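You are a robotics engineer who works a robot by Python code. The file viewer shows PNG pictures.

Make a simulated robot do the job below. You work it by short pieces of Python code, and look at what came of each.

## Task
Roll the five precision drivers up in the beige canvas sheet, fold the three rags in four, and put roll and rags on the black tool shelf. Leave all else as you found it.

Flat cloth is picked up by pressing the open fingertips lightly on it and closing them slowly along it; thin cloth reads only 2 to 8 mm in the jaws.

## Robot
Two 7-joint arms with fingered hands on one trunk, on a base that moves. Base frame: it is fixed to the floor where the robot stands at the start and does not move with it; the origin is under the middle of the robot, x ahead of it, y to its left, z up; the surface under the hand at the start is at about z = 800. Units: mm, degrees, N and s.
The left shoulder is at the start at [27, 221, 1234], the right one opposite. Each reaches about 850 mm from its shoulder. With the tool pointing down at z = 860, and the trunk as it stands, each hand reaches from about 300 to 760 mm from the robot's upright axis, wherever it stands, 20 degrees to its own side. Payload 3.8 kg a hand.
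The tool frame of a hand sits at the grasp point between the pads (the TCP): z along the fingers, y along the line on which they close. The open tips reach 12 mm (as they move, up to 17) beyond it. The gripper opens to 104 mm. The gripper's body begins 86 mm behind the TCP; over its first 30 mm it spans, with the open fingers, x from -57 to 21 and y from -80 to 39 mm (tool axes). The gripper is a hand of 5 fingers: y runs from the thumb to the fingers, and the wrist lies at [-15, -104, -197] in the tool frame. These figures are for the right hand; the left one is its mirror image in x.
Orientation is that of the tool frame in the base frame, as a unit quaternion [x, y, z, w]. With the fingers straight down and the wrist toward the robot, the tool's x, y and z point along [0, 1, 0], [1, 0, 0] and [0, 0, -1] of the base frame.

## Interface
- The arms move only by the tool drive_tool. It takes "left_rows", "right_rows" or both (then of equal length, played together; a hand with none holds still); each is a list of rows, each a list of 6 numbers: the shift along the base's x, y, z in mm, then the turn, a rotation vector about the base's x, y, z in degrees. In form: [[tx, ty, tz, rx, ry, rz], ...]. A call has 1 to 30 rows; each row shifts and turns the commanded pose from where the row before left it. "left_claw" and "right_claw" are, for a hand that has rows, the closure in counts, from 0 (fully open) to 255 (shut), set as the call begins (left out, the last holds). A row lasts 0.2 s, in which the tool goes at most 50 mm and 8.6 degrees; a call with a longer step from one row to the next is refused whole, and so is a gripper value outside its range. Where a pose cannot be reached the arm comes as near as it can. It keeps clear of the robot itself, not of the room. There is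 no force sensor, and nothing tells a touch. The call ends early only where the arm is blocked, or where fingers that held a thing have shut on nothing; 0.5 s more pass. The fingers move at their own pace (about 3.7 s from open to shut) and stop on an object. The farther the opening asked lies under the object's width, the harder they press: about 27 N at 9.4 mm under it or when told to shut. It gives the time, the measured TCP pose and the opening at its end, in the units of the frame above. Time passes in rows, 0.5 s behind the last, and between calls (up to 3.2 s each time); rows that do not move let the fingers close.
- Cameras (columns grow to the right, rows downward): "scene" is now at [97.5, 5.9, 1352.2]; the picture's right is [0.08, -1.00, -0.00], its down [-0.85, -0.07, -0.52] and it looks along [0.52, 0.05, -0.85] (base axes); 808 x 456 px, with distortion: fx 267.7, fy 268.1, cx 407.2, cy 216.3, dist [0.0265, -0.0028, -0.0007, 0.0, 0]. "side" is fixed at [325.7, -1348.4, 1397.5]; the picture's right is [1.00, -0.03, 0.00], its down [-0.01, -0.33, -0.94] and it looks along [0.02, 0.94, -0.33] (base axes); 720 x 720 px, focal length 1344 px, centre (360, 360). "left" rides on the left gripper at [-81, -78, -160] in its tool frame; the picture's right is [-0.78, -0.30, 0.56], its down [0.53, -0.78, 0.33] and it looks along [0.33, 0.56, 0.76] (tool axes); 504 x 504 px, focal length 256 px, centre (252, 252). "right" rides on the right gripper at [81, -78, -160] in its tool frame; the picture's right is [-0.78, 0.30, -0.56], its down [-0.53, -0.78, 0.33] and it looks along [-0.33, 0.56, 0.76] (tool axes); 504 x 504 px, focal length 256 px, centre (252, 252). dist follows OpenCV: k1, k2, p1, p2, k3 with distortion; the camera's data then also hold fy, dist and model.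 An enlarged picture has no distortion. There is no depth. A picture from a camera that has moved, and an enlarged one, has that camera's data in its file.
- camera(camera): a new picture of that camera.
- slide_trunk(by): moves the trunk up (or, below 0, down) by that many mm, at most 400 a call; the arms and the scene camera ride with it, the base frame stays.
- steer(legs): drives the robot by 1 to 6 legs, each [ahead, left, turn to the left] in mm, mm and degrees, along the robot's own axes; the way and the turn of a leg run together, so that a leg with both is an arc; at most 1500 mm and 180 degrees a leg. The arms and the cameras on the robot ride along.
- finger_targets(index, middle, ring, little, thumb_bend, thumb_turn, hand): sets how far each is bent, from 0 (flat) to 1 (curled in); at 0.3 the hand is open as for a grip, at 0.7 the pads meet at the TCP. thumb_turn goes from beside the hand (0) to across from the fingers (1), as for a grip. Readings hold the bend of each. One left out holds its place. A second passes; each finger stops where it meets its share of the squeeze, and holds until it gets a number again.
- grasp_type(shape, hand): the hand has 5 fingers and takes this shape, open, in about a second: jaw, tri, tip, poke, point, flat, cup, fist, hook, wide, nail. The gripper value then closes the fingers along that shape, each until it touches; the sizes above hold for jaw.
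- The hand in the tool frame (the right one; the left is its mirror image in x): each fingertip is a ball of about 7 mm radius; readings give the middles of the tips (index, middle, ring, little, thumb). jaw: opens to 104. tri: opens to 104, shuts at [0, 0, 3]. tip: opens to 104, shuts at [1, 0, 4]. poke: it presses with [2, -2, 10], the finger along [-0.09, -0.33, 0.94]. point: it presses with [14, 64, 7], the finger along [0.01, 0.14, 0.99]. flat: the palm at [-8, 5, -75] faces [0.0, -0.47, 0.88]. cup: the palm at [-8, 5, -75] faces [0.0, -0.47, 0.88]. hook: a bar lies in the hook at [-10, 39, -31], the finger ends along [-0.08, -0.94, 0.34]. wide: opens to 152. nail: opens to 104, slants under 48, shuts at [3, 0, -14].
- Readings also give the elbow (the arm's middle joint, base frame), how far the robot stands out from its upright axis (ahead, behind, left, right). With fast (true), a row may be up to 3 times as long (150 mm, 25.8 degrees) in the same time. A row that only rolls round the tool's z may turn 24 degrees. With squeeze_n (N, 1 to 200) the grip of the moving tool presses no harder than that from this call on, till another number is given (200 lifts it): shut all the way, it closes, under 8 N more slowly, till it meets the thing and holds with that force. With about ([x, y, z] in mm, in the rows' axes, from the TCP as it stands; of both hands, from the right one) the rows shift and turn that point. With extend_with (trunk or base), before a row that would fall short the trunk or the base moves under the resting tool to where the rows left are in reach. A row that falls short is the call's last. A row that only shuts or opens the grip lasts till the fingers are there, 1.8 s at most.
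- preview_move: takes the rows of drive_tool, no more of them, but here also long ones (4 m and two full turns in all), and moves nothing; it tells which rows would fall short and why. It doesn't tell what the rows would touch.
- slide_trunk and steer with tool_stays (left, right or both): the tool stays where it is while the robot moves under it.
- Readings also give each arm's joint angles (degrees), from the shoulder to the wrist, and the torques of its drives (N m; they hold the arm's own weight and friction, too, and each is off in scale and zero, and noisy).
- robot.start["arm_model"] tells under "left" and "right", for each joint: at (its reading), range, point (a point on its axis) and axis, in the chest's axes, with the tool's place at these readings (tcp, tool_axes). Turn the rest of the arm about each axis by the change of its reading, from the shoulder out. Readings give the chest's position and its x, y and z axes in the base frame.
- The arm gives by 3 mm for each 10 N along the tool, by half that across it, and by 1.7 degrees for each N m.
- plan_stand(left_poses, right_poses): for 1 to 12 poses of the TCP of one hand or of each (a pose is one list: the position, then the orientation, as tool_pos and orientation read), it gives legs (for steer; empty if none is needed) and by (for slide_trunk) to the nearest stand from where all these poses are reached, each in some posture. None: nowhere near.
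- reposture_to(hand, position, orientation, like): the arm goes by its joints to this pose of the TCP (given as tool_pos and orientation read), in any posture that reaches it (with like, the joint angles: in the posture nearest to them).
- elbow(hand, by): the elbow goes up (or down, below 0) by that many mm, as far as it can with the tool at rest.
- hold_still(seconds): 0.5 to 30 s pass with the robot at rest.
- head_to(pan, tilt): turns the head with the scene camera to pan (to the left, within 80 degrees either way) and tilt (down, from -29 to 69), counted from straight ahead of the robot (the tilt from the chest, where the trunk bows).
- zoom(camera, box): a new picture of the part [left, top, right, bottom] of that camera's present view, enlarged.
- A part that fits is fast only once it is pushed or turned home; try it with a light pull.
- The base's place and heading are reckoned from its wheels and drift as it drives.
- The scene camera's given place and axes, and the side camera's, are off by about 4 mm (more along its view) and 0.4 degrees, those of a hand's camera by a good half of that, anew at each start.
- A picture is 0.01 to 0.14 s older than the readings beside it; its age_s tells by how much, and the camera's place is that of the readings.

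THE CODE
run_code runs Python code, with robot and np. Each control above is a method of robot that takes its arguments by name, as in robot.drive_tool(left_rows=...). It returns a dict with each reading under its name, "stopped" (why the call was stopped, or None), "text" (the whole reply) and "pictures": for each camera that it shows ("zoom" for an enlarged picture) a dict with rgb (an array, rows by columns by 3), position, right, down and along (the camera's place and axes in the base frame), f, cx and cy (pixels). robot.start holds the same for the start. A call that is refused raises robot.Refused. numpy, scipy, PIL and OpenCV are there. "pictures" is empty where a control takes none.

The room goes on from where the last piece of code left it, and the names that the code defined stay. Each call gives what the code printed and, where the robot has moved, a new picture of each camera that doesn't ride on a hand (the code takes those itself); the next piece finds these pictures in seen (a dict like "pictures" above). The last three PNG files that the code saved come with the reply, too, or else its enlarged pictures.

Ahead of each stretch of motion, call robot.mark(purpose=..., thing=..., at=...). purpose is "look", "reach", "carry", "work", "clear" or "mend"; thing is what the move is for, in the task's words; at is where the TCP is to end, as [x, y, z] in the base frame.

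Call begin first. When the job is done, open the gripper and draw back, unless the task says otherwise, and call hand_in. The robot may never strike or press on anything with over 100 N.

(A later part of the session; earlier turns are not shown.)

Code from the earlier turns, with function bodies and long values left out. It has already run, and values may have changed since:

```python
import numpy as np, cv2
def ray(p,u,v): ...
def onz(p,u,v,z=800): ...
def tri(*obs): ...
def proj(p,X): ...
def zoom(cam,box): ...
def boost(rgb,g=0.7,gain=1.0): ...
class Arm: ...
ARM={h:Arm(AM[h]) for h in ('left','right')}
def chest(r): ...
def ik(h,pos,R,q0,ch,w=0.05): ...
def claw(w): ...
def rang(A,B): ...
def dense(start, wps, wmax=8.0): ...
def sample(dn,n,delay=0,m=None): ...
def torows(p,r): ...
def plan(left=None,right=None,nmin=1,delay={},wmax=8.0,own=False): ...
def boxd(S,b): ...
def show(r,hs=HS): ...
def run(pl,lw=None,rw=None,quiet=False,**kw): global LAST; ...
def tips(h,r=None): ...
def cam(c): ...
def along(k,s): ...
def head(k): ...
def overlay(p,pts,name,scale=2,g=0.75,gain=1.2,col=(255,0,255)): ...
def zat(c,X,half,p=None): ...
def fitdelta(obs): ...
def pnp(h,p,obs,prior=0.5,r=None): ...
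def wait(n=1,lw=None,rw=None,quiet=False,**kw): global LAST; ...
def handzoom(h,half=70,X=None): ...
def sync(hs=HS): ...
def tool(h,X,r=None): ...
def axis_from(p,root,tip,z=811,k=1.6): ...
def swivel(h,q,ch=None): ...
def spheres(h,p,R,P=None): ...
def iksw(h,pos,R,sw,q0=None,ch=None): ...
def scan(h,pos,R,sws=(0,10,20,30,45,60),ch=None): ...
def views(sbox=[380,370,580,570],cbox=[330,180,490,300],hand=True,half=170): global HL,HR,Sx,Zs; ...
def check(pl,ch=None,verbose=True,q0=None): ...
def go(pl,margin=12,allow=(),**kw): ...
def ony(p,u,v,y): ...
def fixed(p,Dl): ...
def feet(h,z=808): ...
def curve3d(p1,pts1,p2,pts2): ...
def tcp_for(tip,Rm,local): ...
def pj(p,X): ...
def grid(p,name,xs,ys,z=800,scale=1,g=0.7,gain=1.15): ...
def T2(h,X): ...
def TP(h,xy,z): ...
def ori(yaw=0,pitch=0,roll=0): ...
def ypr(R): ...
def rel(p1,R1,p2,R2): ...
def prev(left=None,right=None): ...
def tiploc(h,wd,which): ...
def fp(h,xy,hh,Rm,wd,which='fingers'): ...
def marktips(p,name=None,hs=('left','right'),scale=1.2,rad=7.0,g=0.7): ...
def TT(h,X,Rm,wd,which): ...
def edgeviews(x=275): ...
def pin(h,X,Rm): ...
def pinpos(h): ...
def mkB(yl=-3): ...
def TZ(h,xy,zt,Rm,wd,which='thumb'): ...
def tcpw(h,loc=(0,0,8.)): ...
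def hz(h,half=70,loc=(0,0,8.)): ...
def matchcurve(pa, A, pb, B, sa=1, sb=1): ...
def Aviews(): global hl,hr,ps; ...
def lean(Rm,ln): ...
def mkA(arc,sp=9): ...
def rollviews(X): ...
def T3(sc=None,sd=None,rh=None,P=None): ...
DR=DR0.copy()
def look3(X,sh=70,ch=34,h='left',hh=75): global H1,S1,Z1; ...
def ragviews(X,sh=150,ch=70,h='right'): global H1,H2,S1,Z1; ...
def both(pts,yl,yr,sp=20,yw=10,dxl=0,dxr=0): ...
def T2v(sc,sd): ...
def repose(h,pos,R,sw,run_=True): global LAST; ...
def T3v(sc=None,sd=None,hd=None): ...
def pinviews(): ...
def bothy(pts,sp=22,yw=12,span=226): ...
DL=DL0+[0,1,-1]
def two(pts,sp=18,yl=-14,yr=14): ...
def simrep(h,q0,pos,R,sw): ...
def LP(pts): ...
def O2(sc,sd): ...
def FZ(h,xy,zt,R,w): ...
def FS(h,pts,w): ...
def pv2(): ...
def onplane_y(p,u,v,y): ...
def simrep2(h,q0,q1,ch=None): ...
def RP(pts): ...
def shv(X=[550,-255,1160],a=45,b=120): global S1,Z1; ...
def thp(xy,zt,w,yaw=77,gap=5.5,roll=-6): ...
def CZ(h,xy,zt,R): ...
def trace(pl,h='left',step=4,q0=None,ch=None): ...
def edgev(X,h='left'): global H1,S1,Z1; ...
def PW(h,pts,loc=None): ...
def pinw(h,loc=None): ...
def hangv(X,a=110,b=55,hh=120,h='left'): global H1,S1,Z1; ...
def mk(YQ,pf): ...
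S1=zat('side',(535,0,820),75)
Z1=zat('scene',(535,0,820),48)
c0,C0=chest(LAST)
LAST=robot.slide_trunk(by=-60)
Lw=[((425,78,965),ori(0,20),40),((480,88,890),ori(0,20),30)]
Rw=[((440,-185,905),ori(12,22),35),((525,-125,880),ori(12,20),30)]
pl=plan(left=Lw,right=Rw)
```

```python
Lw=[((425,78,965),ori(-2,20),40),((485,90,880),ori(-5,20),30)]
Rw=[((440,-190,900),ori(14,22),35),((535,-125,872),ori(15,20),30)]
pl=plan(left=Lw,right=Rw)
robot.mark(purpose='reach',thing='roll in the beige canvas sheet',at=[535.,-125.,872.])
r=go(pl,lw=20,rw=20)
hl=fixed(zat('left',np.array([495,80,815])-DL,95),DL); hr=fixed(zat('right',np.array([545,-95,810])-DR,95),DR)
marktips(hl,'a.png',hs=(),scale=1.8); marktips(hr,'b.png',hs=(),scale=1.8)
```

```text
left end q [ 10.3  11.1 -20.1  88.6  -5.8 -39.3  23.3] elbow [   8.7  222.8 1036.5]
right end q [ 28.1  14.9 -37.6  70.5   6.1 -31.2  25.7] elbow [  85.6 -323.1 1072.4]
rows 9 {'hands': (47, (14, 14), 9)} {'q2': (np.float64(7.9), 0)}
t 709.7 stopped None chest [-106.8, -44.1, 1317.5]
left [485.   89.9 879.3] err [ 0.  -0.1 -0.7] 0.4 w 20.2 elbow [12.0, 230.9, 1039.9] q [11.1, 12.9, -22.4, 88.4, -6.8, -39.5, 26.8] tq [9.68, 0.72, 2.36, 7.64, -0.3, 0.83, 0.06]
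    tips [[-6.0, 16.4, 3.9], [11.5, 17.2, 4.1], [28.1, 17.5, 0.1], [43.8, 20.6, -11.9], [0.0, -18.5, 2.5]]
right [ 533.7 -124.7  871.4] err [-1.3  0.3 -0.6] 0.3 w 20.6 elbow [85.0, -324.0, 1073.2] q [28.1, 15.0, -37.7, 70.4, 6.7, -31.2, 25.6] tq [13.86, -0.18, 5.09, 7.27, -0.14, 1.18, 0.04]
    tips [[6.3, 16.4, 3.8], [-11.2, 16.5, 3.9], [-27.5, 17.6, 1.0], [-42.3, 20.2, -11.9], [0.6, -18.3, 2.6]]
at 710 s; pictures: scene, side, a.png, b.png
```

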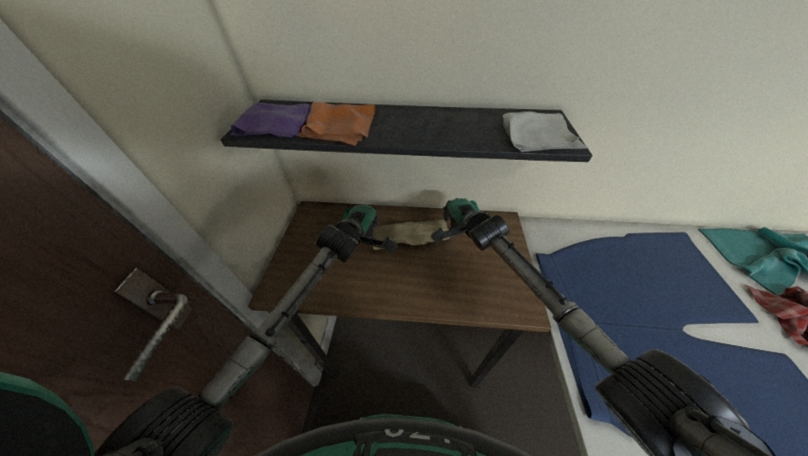

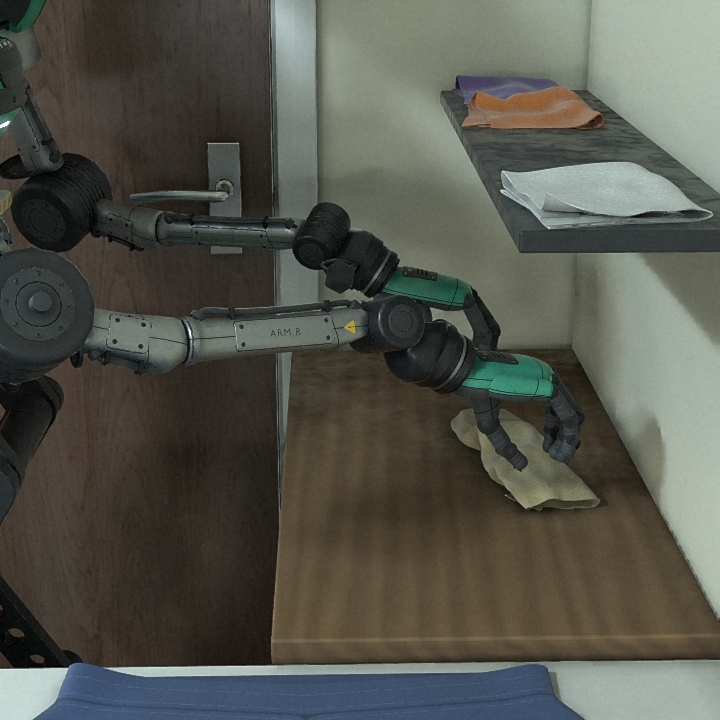

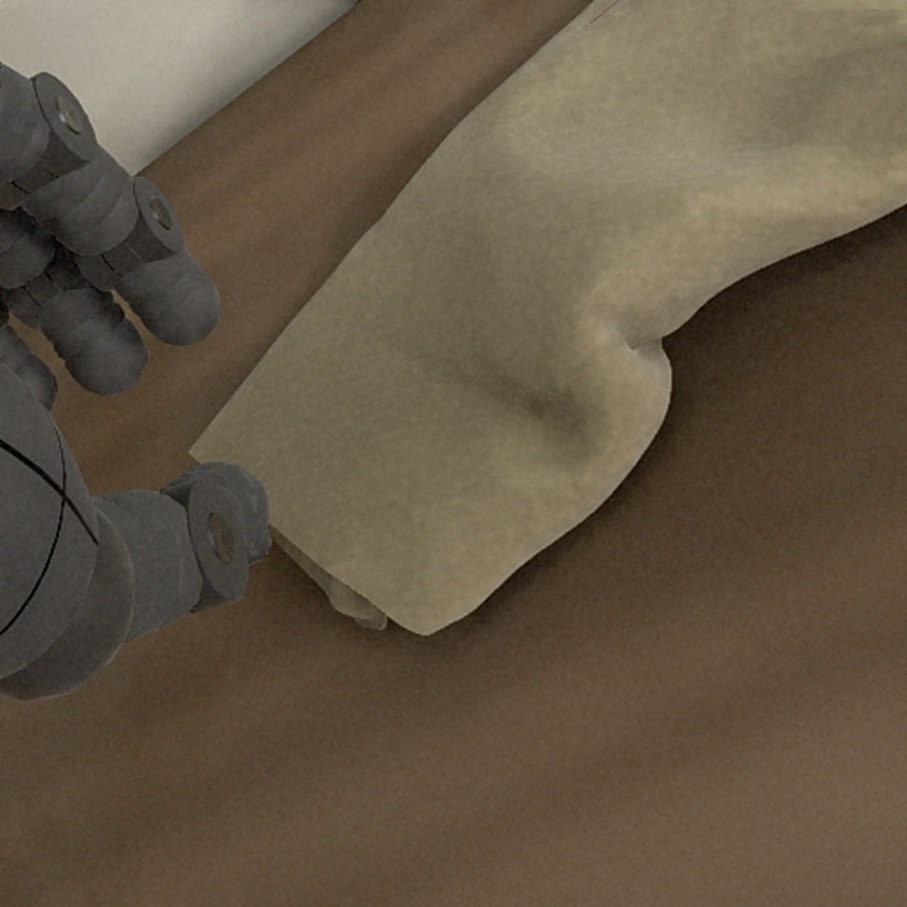

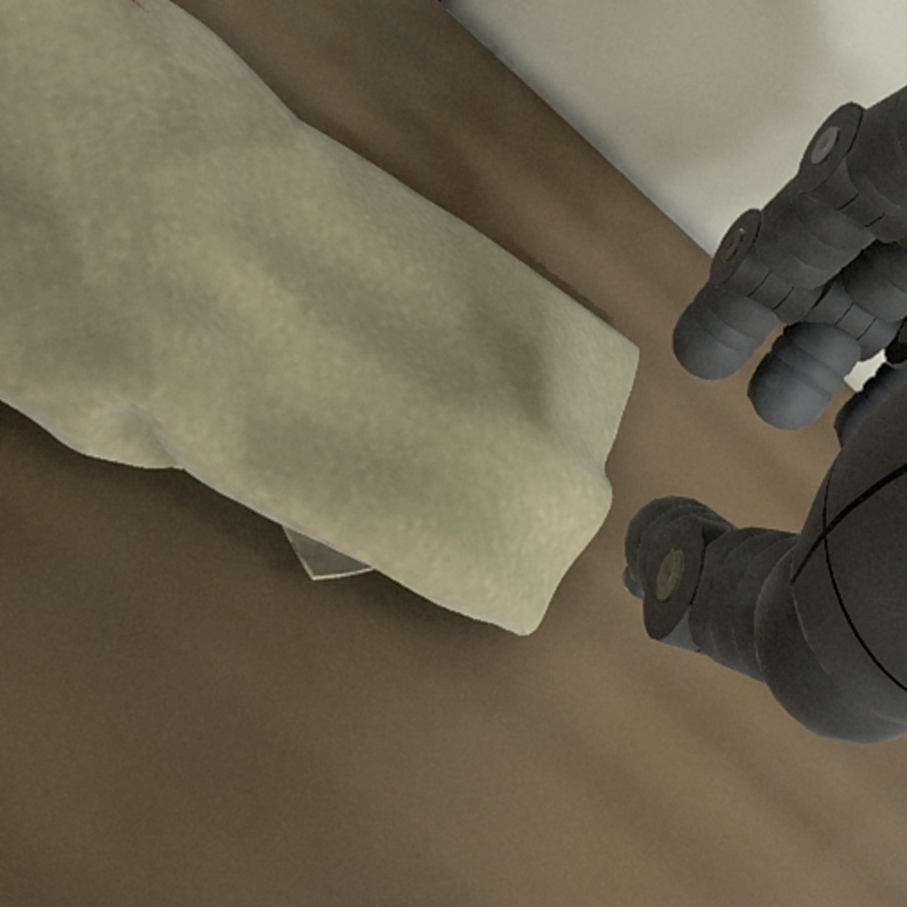

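```python
PL0=np.array([512,103.]); PR0=np.array([573,-101.]); C0=np.array([530.5,-1.5]); C1=np.array([374,-55.])
def rig(P,f):
    a=np.radians(-15.8*f); Rm=np.array([[np.cos(a),-np.sin(a)],[np.sin(a),np.cos(a)]])
    return C0+(C1-C0)*f+Rm@(P-C0)
print(rig(PL0,1),rig(PR0,1))
RL=ori(-6,20); RR=ori(15,20)
l1=TZ('left',PL0,813.0,RL,20); r1=TZ('right',PR0,812.8,RR,20)
robot.mark(purpose='reach',thing='roll in the beige canvas sheet',at=[float(x) for x in r1])
pl=plan(left=[(l1+[-2,0,28],RL,18),(l1+[0,0,6],RL,9),(l1,RL,3)],right=[(r1+[-3,0,26],RR,18),(r1+[0,0,6],RR,9),(r1,RR,3)])
r=go(pl,allow=('left table','right table'))
def twoviews(XL,XR,Xs=None,hh=90,sh=75):
    global hl,hr,S1
    hl=fixed(zat('left',np.array(XL)-DL,hh),DL); hr=fixed(zat('right',np.array(XR)-DR,hh),DR)
    marktips(hl,'a.png',hs=(),scale=1.7); marktips(hr,'b.png',hs=(),scale=1.7)
    S1=zat('side',Xs if Xs is not None else (np.array(XL)+np.array(XR))/2,sh); marktips(S1,'c.png',hs=())
twoviews([500,85,812],[555,-95,810]); print(tips('left')+DL,tips('right')+DR)
```

```text
[384.7  50.6] [ 387.8 -162.3]
left end q [ 21.    8.7 -23.4  64.4  -6.2 -25.5  26.1] elbow [  59.3  209.6 1054.1]
right end q [ 46.9  -2.2 -41.1  23.1   9.7  -8.9  22.1] elbow [ 158.  -235.2 1131.6]
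rows 10 {'hands': (32, (14, 14), 4), 'right back': (31, 2, 10)} {'q2': (np.float64(8.7), 10)}
t 712.2 stopped None chest [-108.0, -43.9, 1317.1]
left [528.8  90.9 823.2] err [-0.7 -0.4  1.4] 0.4 w 20.4 elbow [63.1, 217.0, 1055.9] q [21.9, 10.5, -26.7, 64.6, -7.5, -26.2, 30.9] tq [10.25, 0.63, 1.38, 5.49, 0.02, 0.41, -0.08]
    tips [[-6.0, 16.4, 3.9], [11.5, 17.2, 4.1], [28.1, 17.5, 0.1], [43.8, 20.6, -11.9], [-0.1, -16.6, 3.3]]
right [589.7 -99.1 822.7] err [-1.3  0.7  1.1] 0.4 w 19.9 elbow [156.9, -238.0, 1129.9] q [46.6, -1.6, -41.6, 24.3, 11.8, -9.6, 20.8] tq [15.13, -1.73, 2.26, 4.87, 0.17, 0.49, 0.0]
    tips [[6.3, 16.4, 3.8], [-11.2, 16.5, 3.9], [-27.5, 17.6, 1.0], [-42.3, 20.2, -11.9], [-0.2, -16.0, 3.3]]
[[543.3  93.2 820.2]
 [545.9 110.5 820.3]
 [546.6 127.1 824.3]
 [546.9 142.8 836.7]
 [512.9 102.3 809.4]] [[ 601.7  -85.7  819.2]
 [ 606.4 -102.5  819.1]
 [ 610.7 -118.3  822.1]
 [ 612.7 -133.1  835. ]
 [ 573.8  -99.9  808.6]]
at 712 s; pictures: scene, side, a.png, b.png, c.png
```

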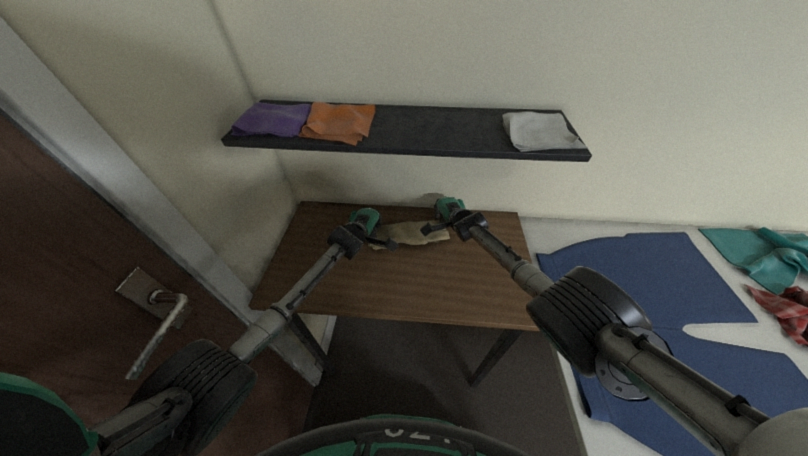

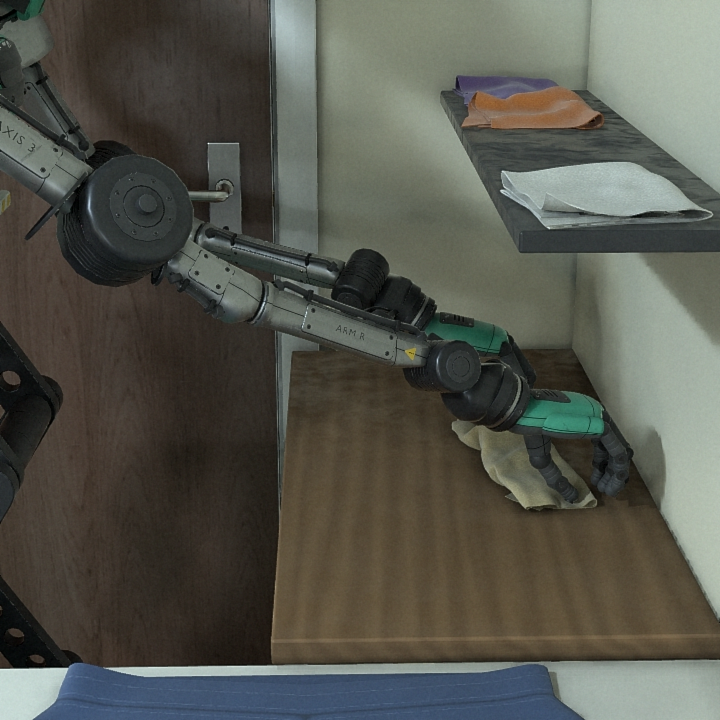

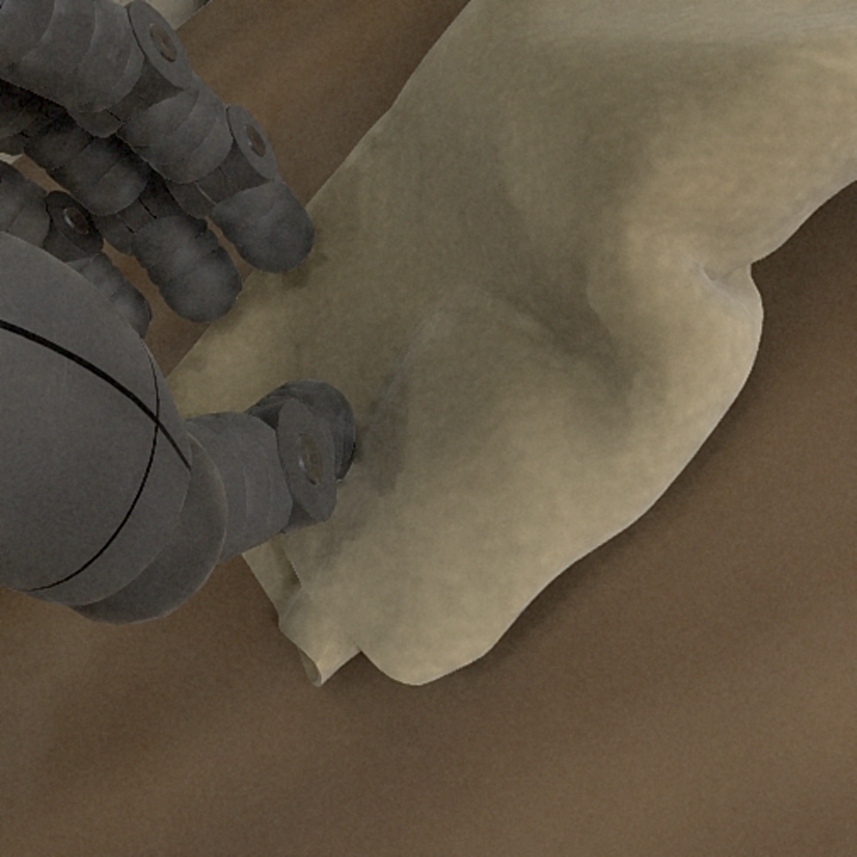

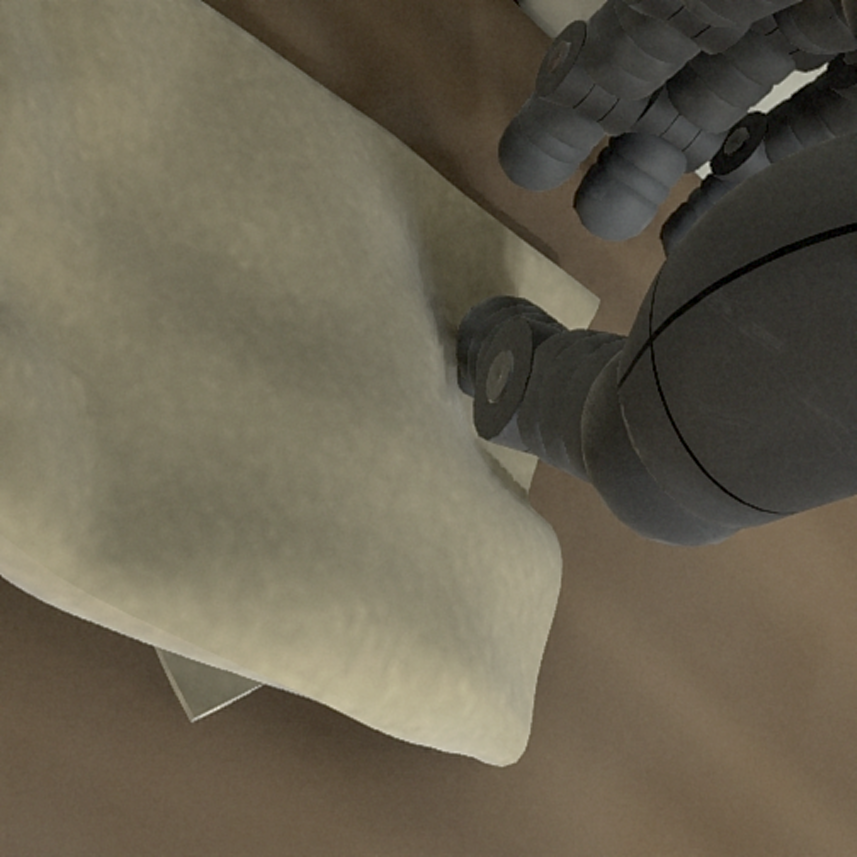

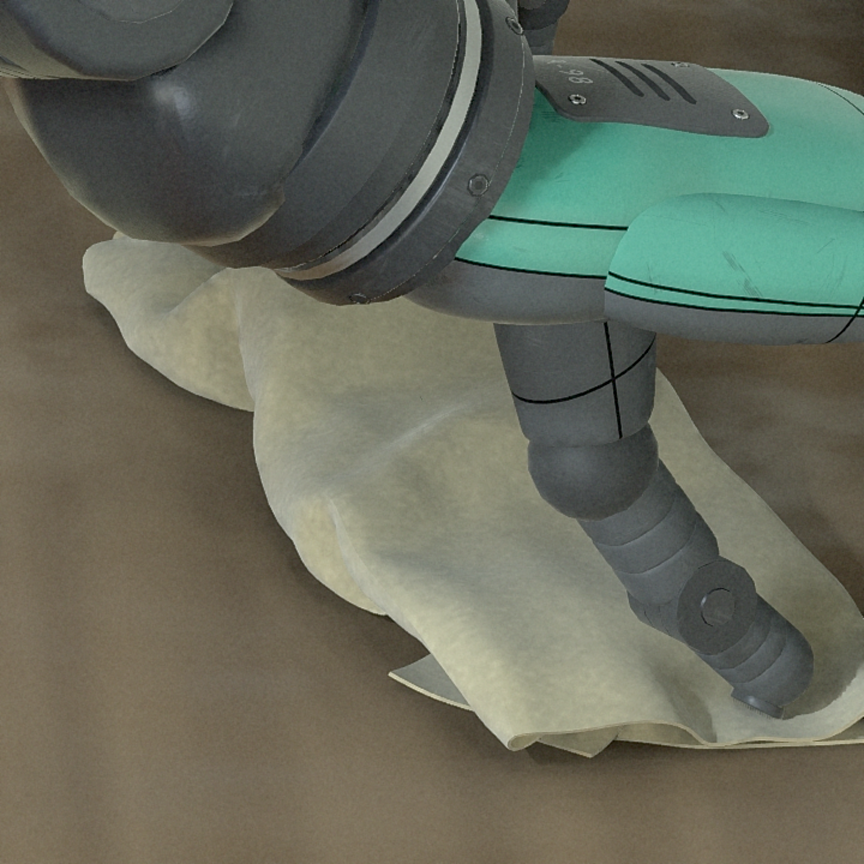

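```python
def dragpl(fs,sp=14):
    L=[];R=[]
    for f in fs:
        RL=ori(-6-5*f,20); RR=ori(15-3*f,20)
        L.append((TZ('left',rig(PL0,f),813.2,RL,20),RL,sp)); R.append((TZ('right',rig(PR0,f),812.8,RR,20),RR,sp))
    return plan(left=L,right=R)
robot.mark(purpose='work',thing='roll in the beige canvas sheet',at=[float(x) for x in TZ('right',rig(PR0,1),812.8,ori(12,20),20)])
r=go(dragpl([0.15,0.3,0.45]),allow=('left table','right table'))
twoviews([440,65,812],[475,-125,810]); print(tips('left')[4]+DL,tips('right')[4]+DR)
```

```text
left end q [ 11.3  12.5 -27.   78.9 -10.2 -29.7  31.6] elbow [  11.2  227.3 1038.6]
right end q [ 21.6  11.4 -33.1  67.2  -1.9 -25.3  26.9] elbow [  57.8 -307.3 1055.3]
rows 8 {'hands': (31, (14, 14), 8), 'right back': (37, 2, 1)} {'q2': (np.float64(10.7), 0)}
t 714.4 stopped None chest [-107.2, -43.9, 1316.7]
left [473.5  67.6 824.5] err [ 1.5 -0.5  2.5] 0.5 w 19.6 elbow [11.0, 224.9, 1036.9] q [11.0, 12.0, -26.3, 79.4, -11.0, -29.8, 31.5] tq [6.41, 1.02, 0.53, 4.52, 0.12, -0.14, -0.12]
    tips [[-6.0, 16.4, 3.9], [11.5, 17.2, 4.1], [28.1, 17.5, 0.1], [43.8, 20.6, -11.9], [-0.2, -18.0, 2.6]]
right [ 508.3 -128.   823.8] err [0.3 0.8 2.2] 0.2 w 20.6 elbow [59.9, -311.0, 1056.0] q [21.8, 12.2, -34.2, 68.0, -2.3, -25.6, 28.7] tq [9.41, -0.02, 3.32, 4.97, -0.01, 0.26, -0.03]
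    tips [[6.3, 16.4, 3.8], [-11.2, 16.5, 3.9], [-27.5, 17.6, 1.0], [-42.3, 20.2, -11.9], [-0.7, -17.8, 3.3]]
[456.2  79.6 810.8] [ 490.8 -129.3  809.1]
at 714 s; pictures: scene, side, a.png, b.png, c.png
```

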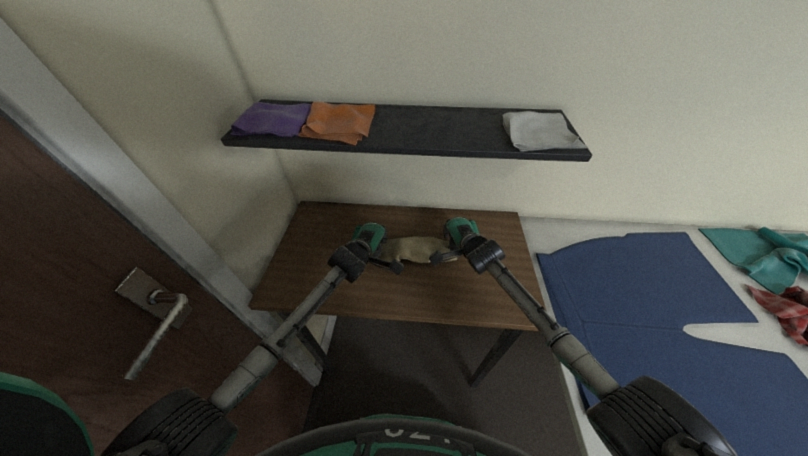

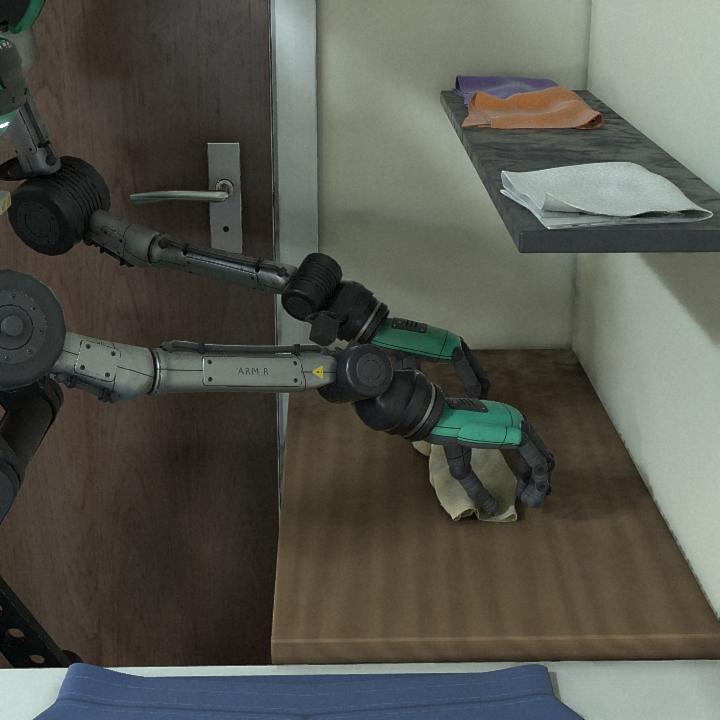

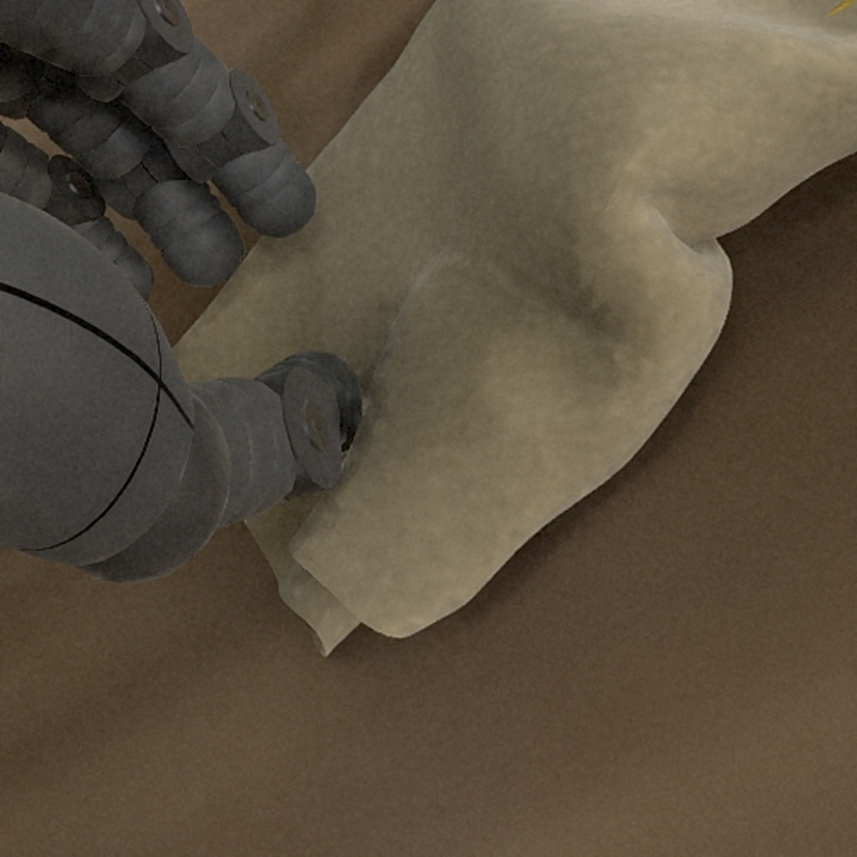

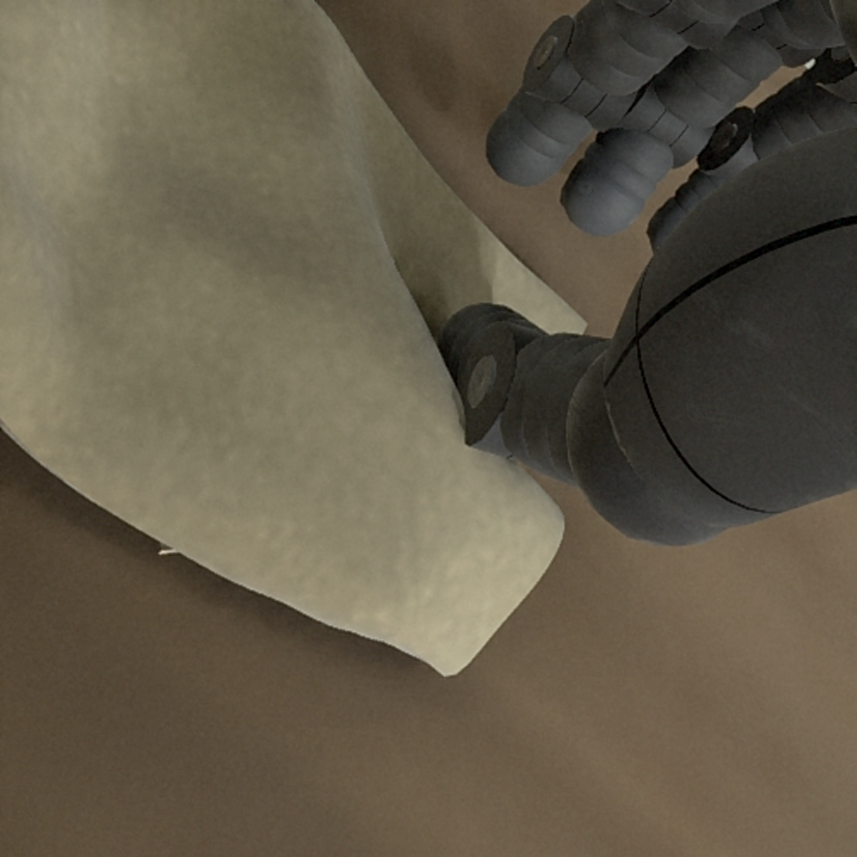

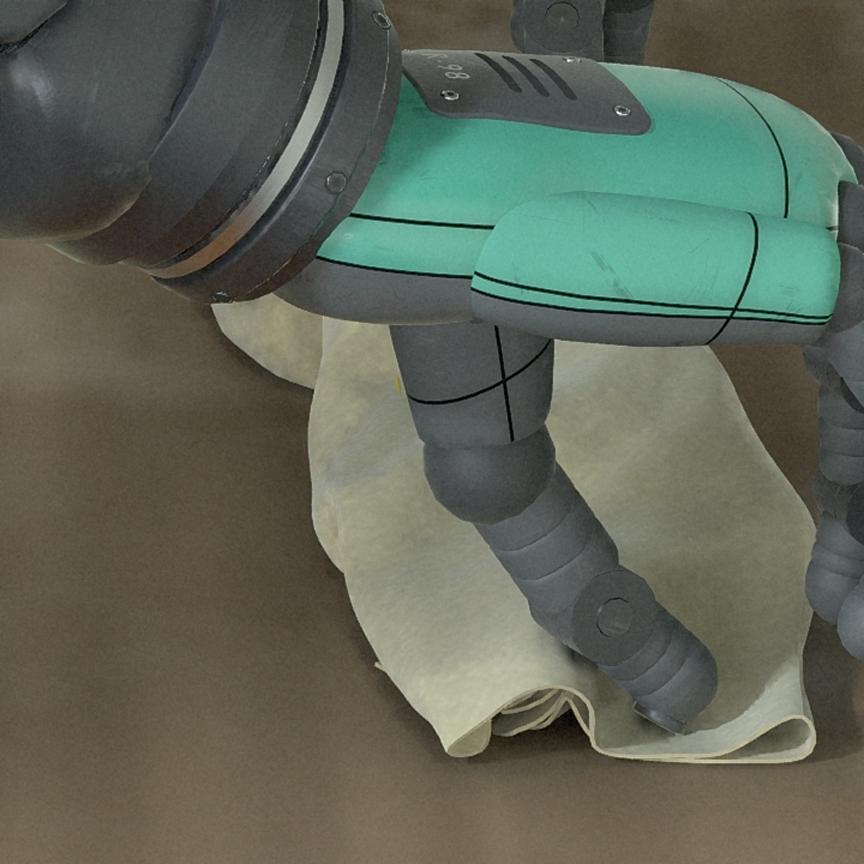

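```python
r=go(dragpl([0.6,0.8,1.0]),allow=('left table','right table'))
twoviews([365,35,812],[372,-160,810]); print(tips('left')[4]+DL,tips('right')[4]+DR)
```

```text
left end q [ -0.7  12.8 -27.5  92.5 -15.9 -32.1  32.1] elbow [ -48.2  228.7 1028.1]
right end q [  0.7  20.4 -28.5  93.   -9.2 -30.1  32.7] elbow [ -42.2 -353.6 1037.7]
rows 9 {'hands': (30, (14, 14), 1)} {'q2': (np.float64(12.4), 0)}
t 716.7 stopped None chest [-107.4, -43.7, 1317.6]
left [402.7  37.1 824. ] err [ 0.8 -0.4  2. ] 0.5 w 20.7 elbow [-47.1, 229.9, 1029.0] q [-0.6, 13.2, -27.8, 92.5, -16.5, -31.8, 33.2] tq [3.62, 0.97, 0.11, 4.12, 0.18, -0.26, -0.14]
    tips [[-6.0, 16.4, 3.9], [11.5, 17.2, 4.1], [28.1, 17.5, 0.1], [43.8, 20.6, -11.9], [-0.2, -18.0, 2.6]]
right [ 406.5 -161.2  823.2] err [0.5 0.8 1.6] 0.4 w 22.3 elbow [-43.0, -352.0, 1038.0] q [0.4, 20.0, -28.1, 93.1, -9.2, -29.6, 32.0] tq [6.09, 1.13, 3.52, 5.08, -0.13, 0.48, -0.01]
    tips [[6.3, 16.4, 3.8], [-11.2, 16.5, 3.9], [-27.5, 17.6, 1.0], [-42.3, 20.2, -11.9], [0.2, -19.6, 3.4]]
[385.5  49.9 810.3] [ 387.2 -161.7  807.7]
at 717 s; pictures: scene, side, a.png, b.png, c.png
```

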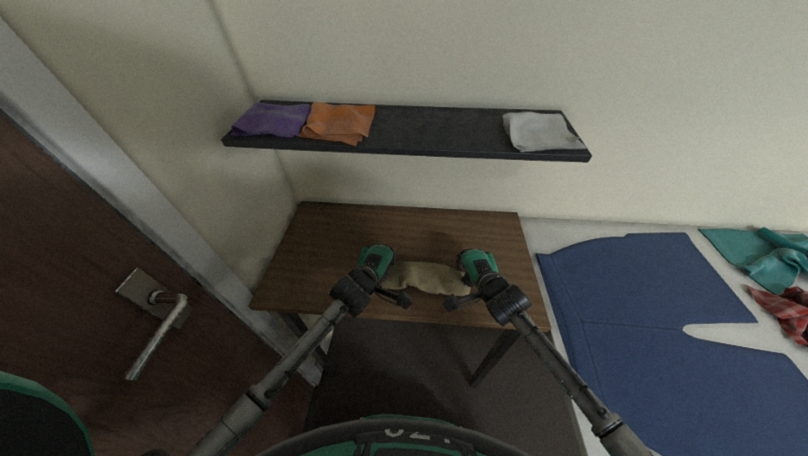

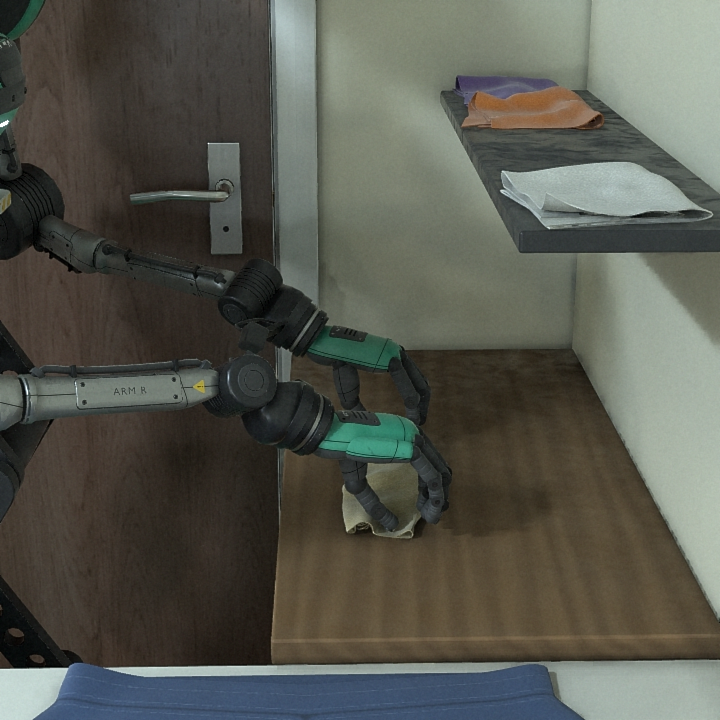

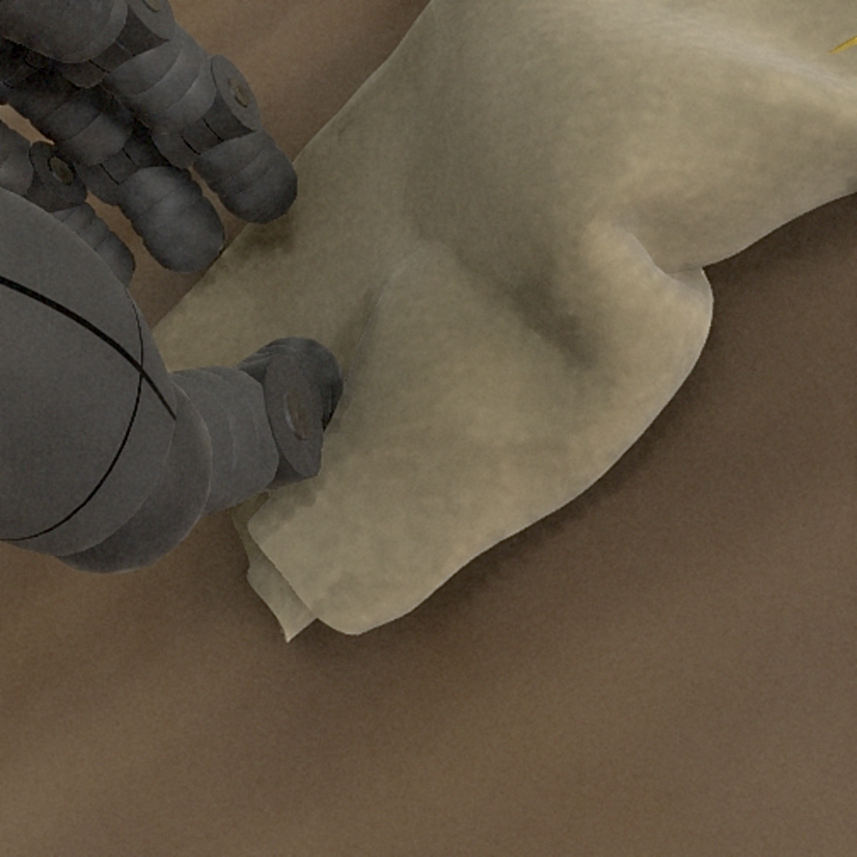

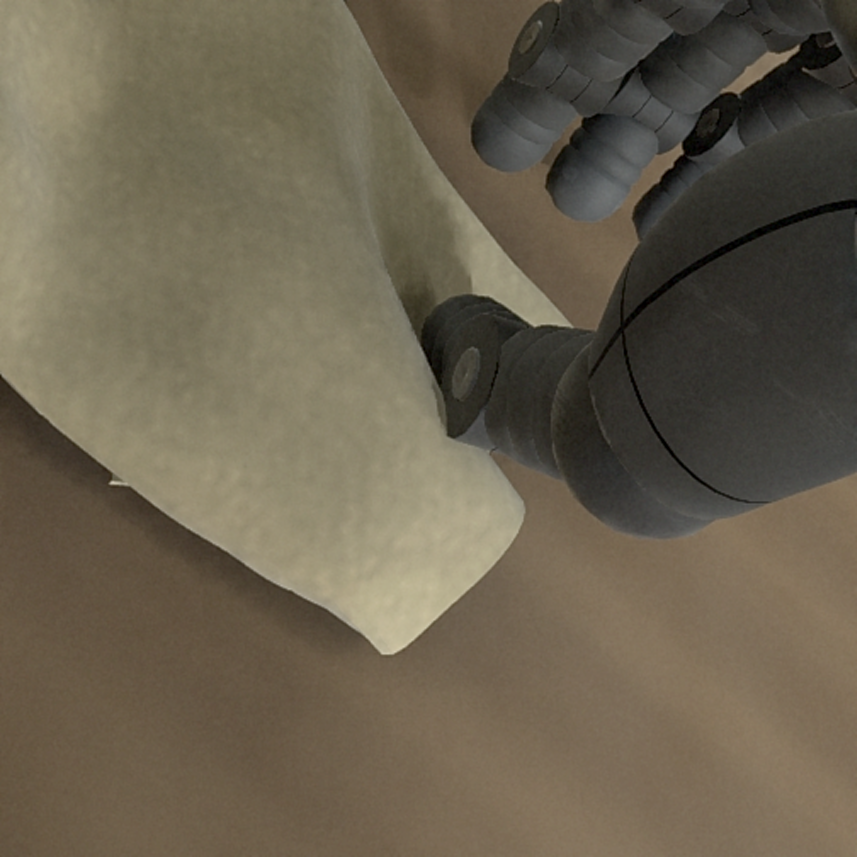

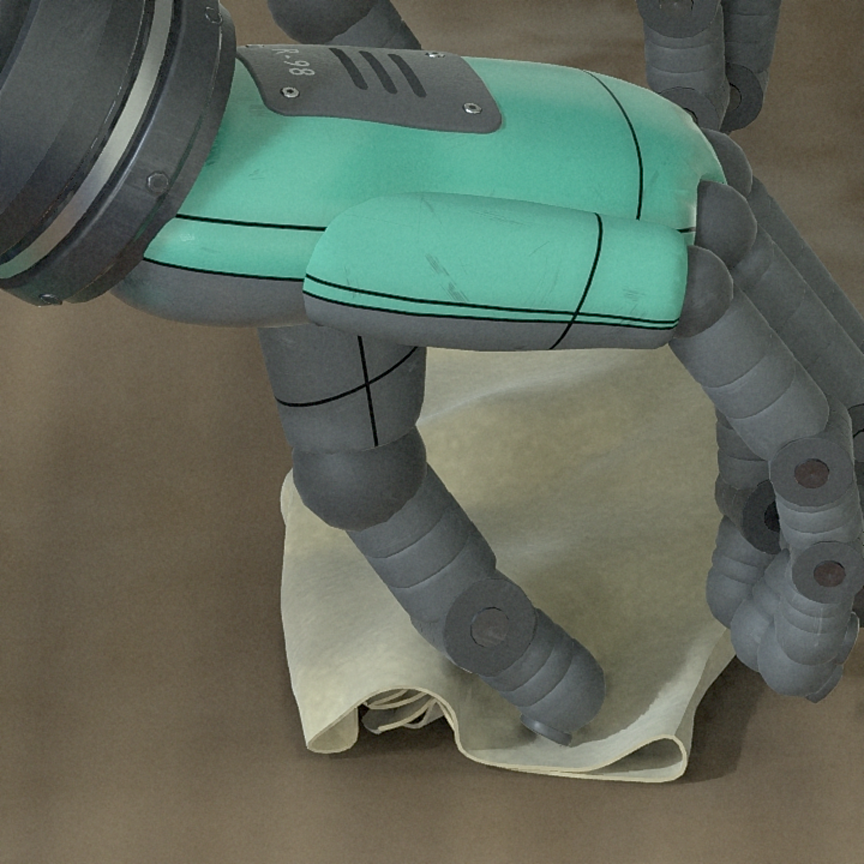

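```python
S2=zat('side',[368,-178,808],30); im=marktips(S2,'c.png',hs=(),scale=1.6,g=0.55)
Z2=zat('scene',[375,-55,815],44); marktips(Z2,'a.png',hs=(),scale=1.7)
```

```text
at 717 s; pictures: c.png, a.png
```

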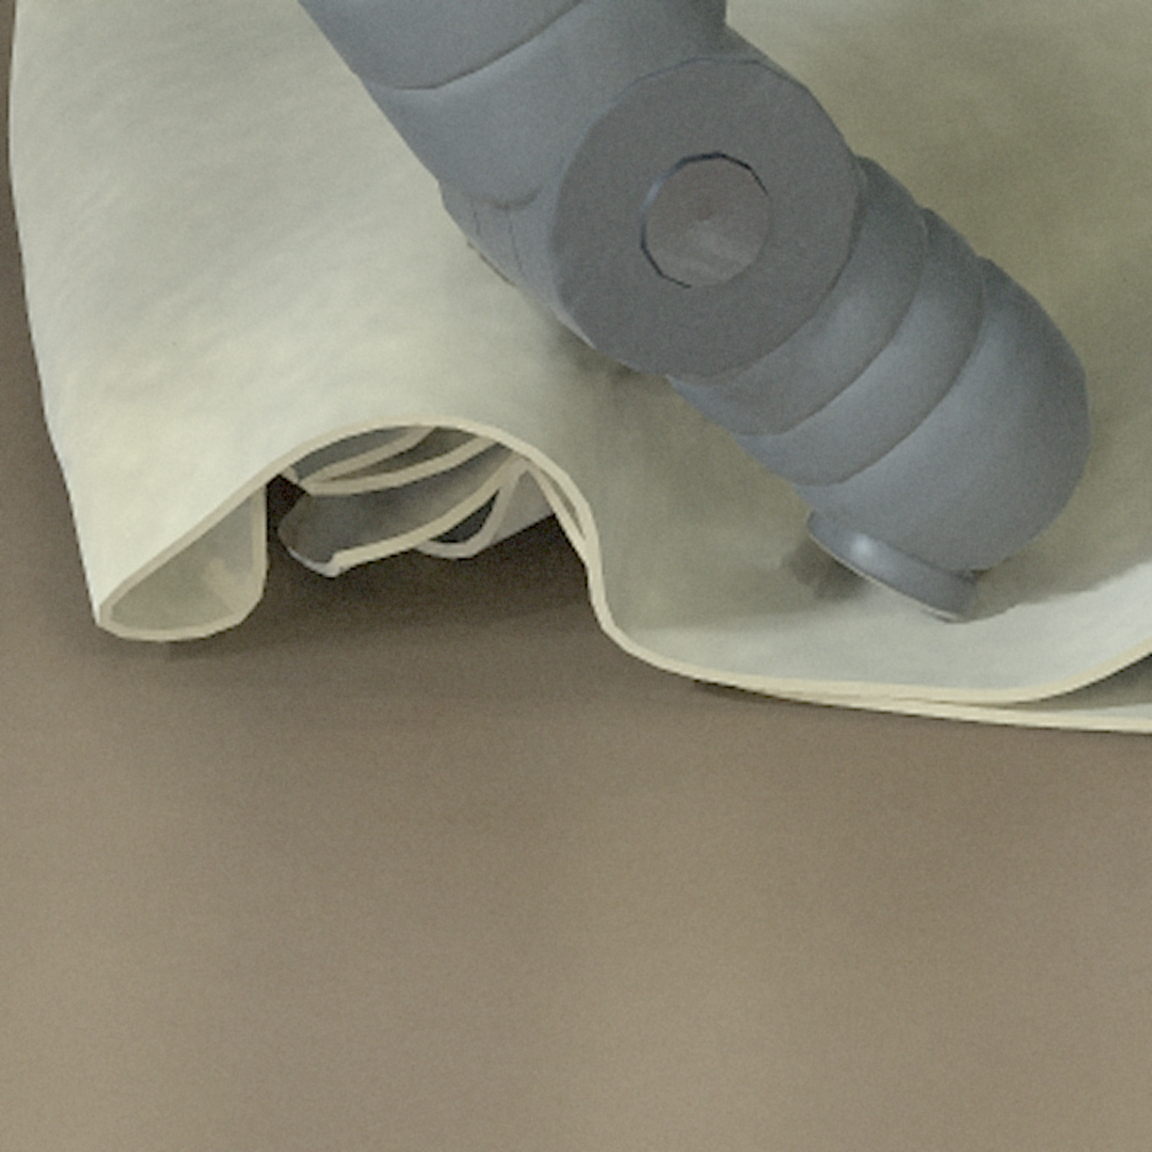

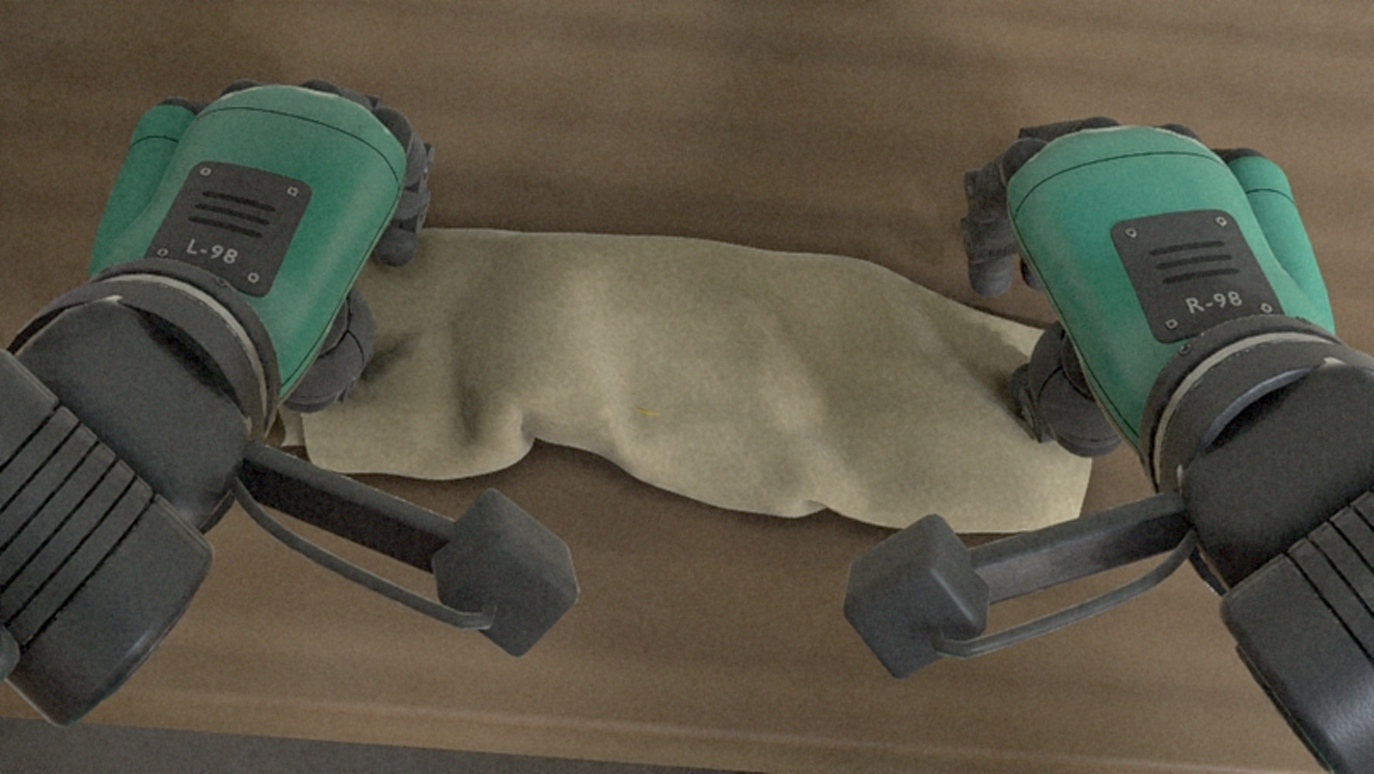

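```python
def ony(p,u,v,y):
    o,d=ray(p,u,v); return o+d*(y-o[1])/d[1]
def T_(*a): return tri(*a)
try:
    print('Rnose',tri([(hr,385/1.7,655/1.7),(Z2,1080/1.7,515/1.7),(S2,100/1.6,620/1.6)]))
    print('Rarch',tri([(hr,524/1.7,515/1.7),(Z2,1092/1.7,460/1.7),(S2,440/1.6,422/1.6)]))
    print('Lnose',tri([(hl,345/1.7,632/1.7),(Z2,315/1.7,465/1.7)]))
    print('Linner',tri([(hl,288/1.7,641/1.7),(Z2,281/1.7,446/1.7)]))
    print('Ldent',tri([(hl,695/1.7,268/1.7),(Z2,532/1.7,438/1.7)]))
    print('yellow',tri([(hl,845/1.7,45/1.7),(Z2,648/1.7,411/1.7)]))
except Exception as e: print(e)
for uv in [(100,620),(180,638),(262,590),(270,475),(330,572),(440,422),(600,560),(620,640)]: print(uv,ony(S2,uv[0]/1.6,uv[1]/1.6,-176).round(1))
```

```text
tuple indices must be integers or slices, not str
(100, 620) [ 344.  -176.   804.9]
(180, 638) [ 348.1 -176.   803.9]
(262, 590) [ 352.2 -176.   806.5]
(270, 475) [ 352.6 -176.   813. ]
(330, 572) [ 355.7 -176.   807.5]
(440, 422) [ 361.2 -176.   815.8]
(600, 560) [ 369.3 -176.   808. ]
(620, 640) [ 370.3 -176.   803.5]
at 717 s; pictures: none, as the robot has not moved
```

```python
print('Rnose',tri((hr,385/1.7,655/1.7),(Z2,1080/1.7,515/1.7),(S2,100/1.6,620/1.6)))
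print('Rarch',tri((hr,524/1.7,515/1.7),(Z2,1092/1.7,460/1.7),(S2,440/1.6,422/1.6)))
print('Lnose',tri((hl,345/1.7,632/1.7),(Z2,315/1.7,465/1.7)))
print('Linner',tri((hl,288/1.7,641/1.7),(Z2,281/1.7,446/1.7)))
print('Ldent',tri((hl,695/1.7,268/1.7),(Z2,532/1.7,438/1.7)))
print('yellow',tri((hl,845/1.7,45/1.7),(Z2,648/1.7,411/1.7)))
for uv in [(400,477),(480,468),(700,500),(800,517),(900,530),(1000,532),(450,230),(700,240),(860,260),(1030,325)]: print(uv,onz(Z2,uv[0]/1.7,uv[1]/1.7,812).round())
print('inner corner',onz(hr,110/1.7,483/1.7,804))
```

```text
Rnose (array([ 346.2, -170.9,  803.2]), [1.6, 2.5, 2.2])
Rarch (array([ 361.9, -174.7,  816.1]), [2.9, 1.9, 1.1])
Lnose (array([339.5,  52.2, 821.4]), [1.8, 1.8])
Linner (array([349.4,  64.5, 812.6]), [1.7, 1.7])
Ldent (array([350.4,  -7.6, 823.7]), [2.2, 2.2])
yellow (array([371.1, -40.7, 811.3]), [3.6, 3.6])
(400, 477) [341.  29. 812.]
(480, 468) [345.   5. 812.]
(700, 500) [340. -60. 812.]
(800, 517) [337. -89. 812.]
(900, 530) [ 335. -118.  812.]
(1000, 532) [ 337. -147.  812.]
(450, 230) [428.  23. 812.]
(700, 240) [430. -57. 812.]
(860, 260) [ 427. -108.  812.]
(1030, 325) [ 407. -160.  812.]
inner corner [ 342.4 -128.3  804. ]
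at 717 s; pictures: none, as the robot has not moved
```

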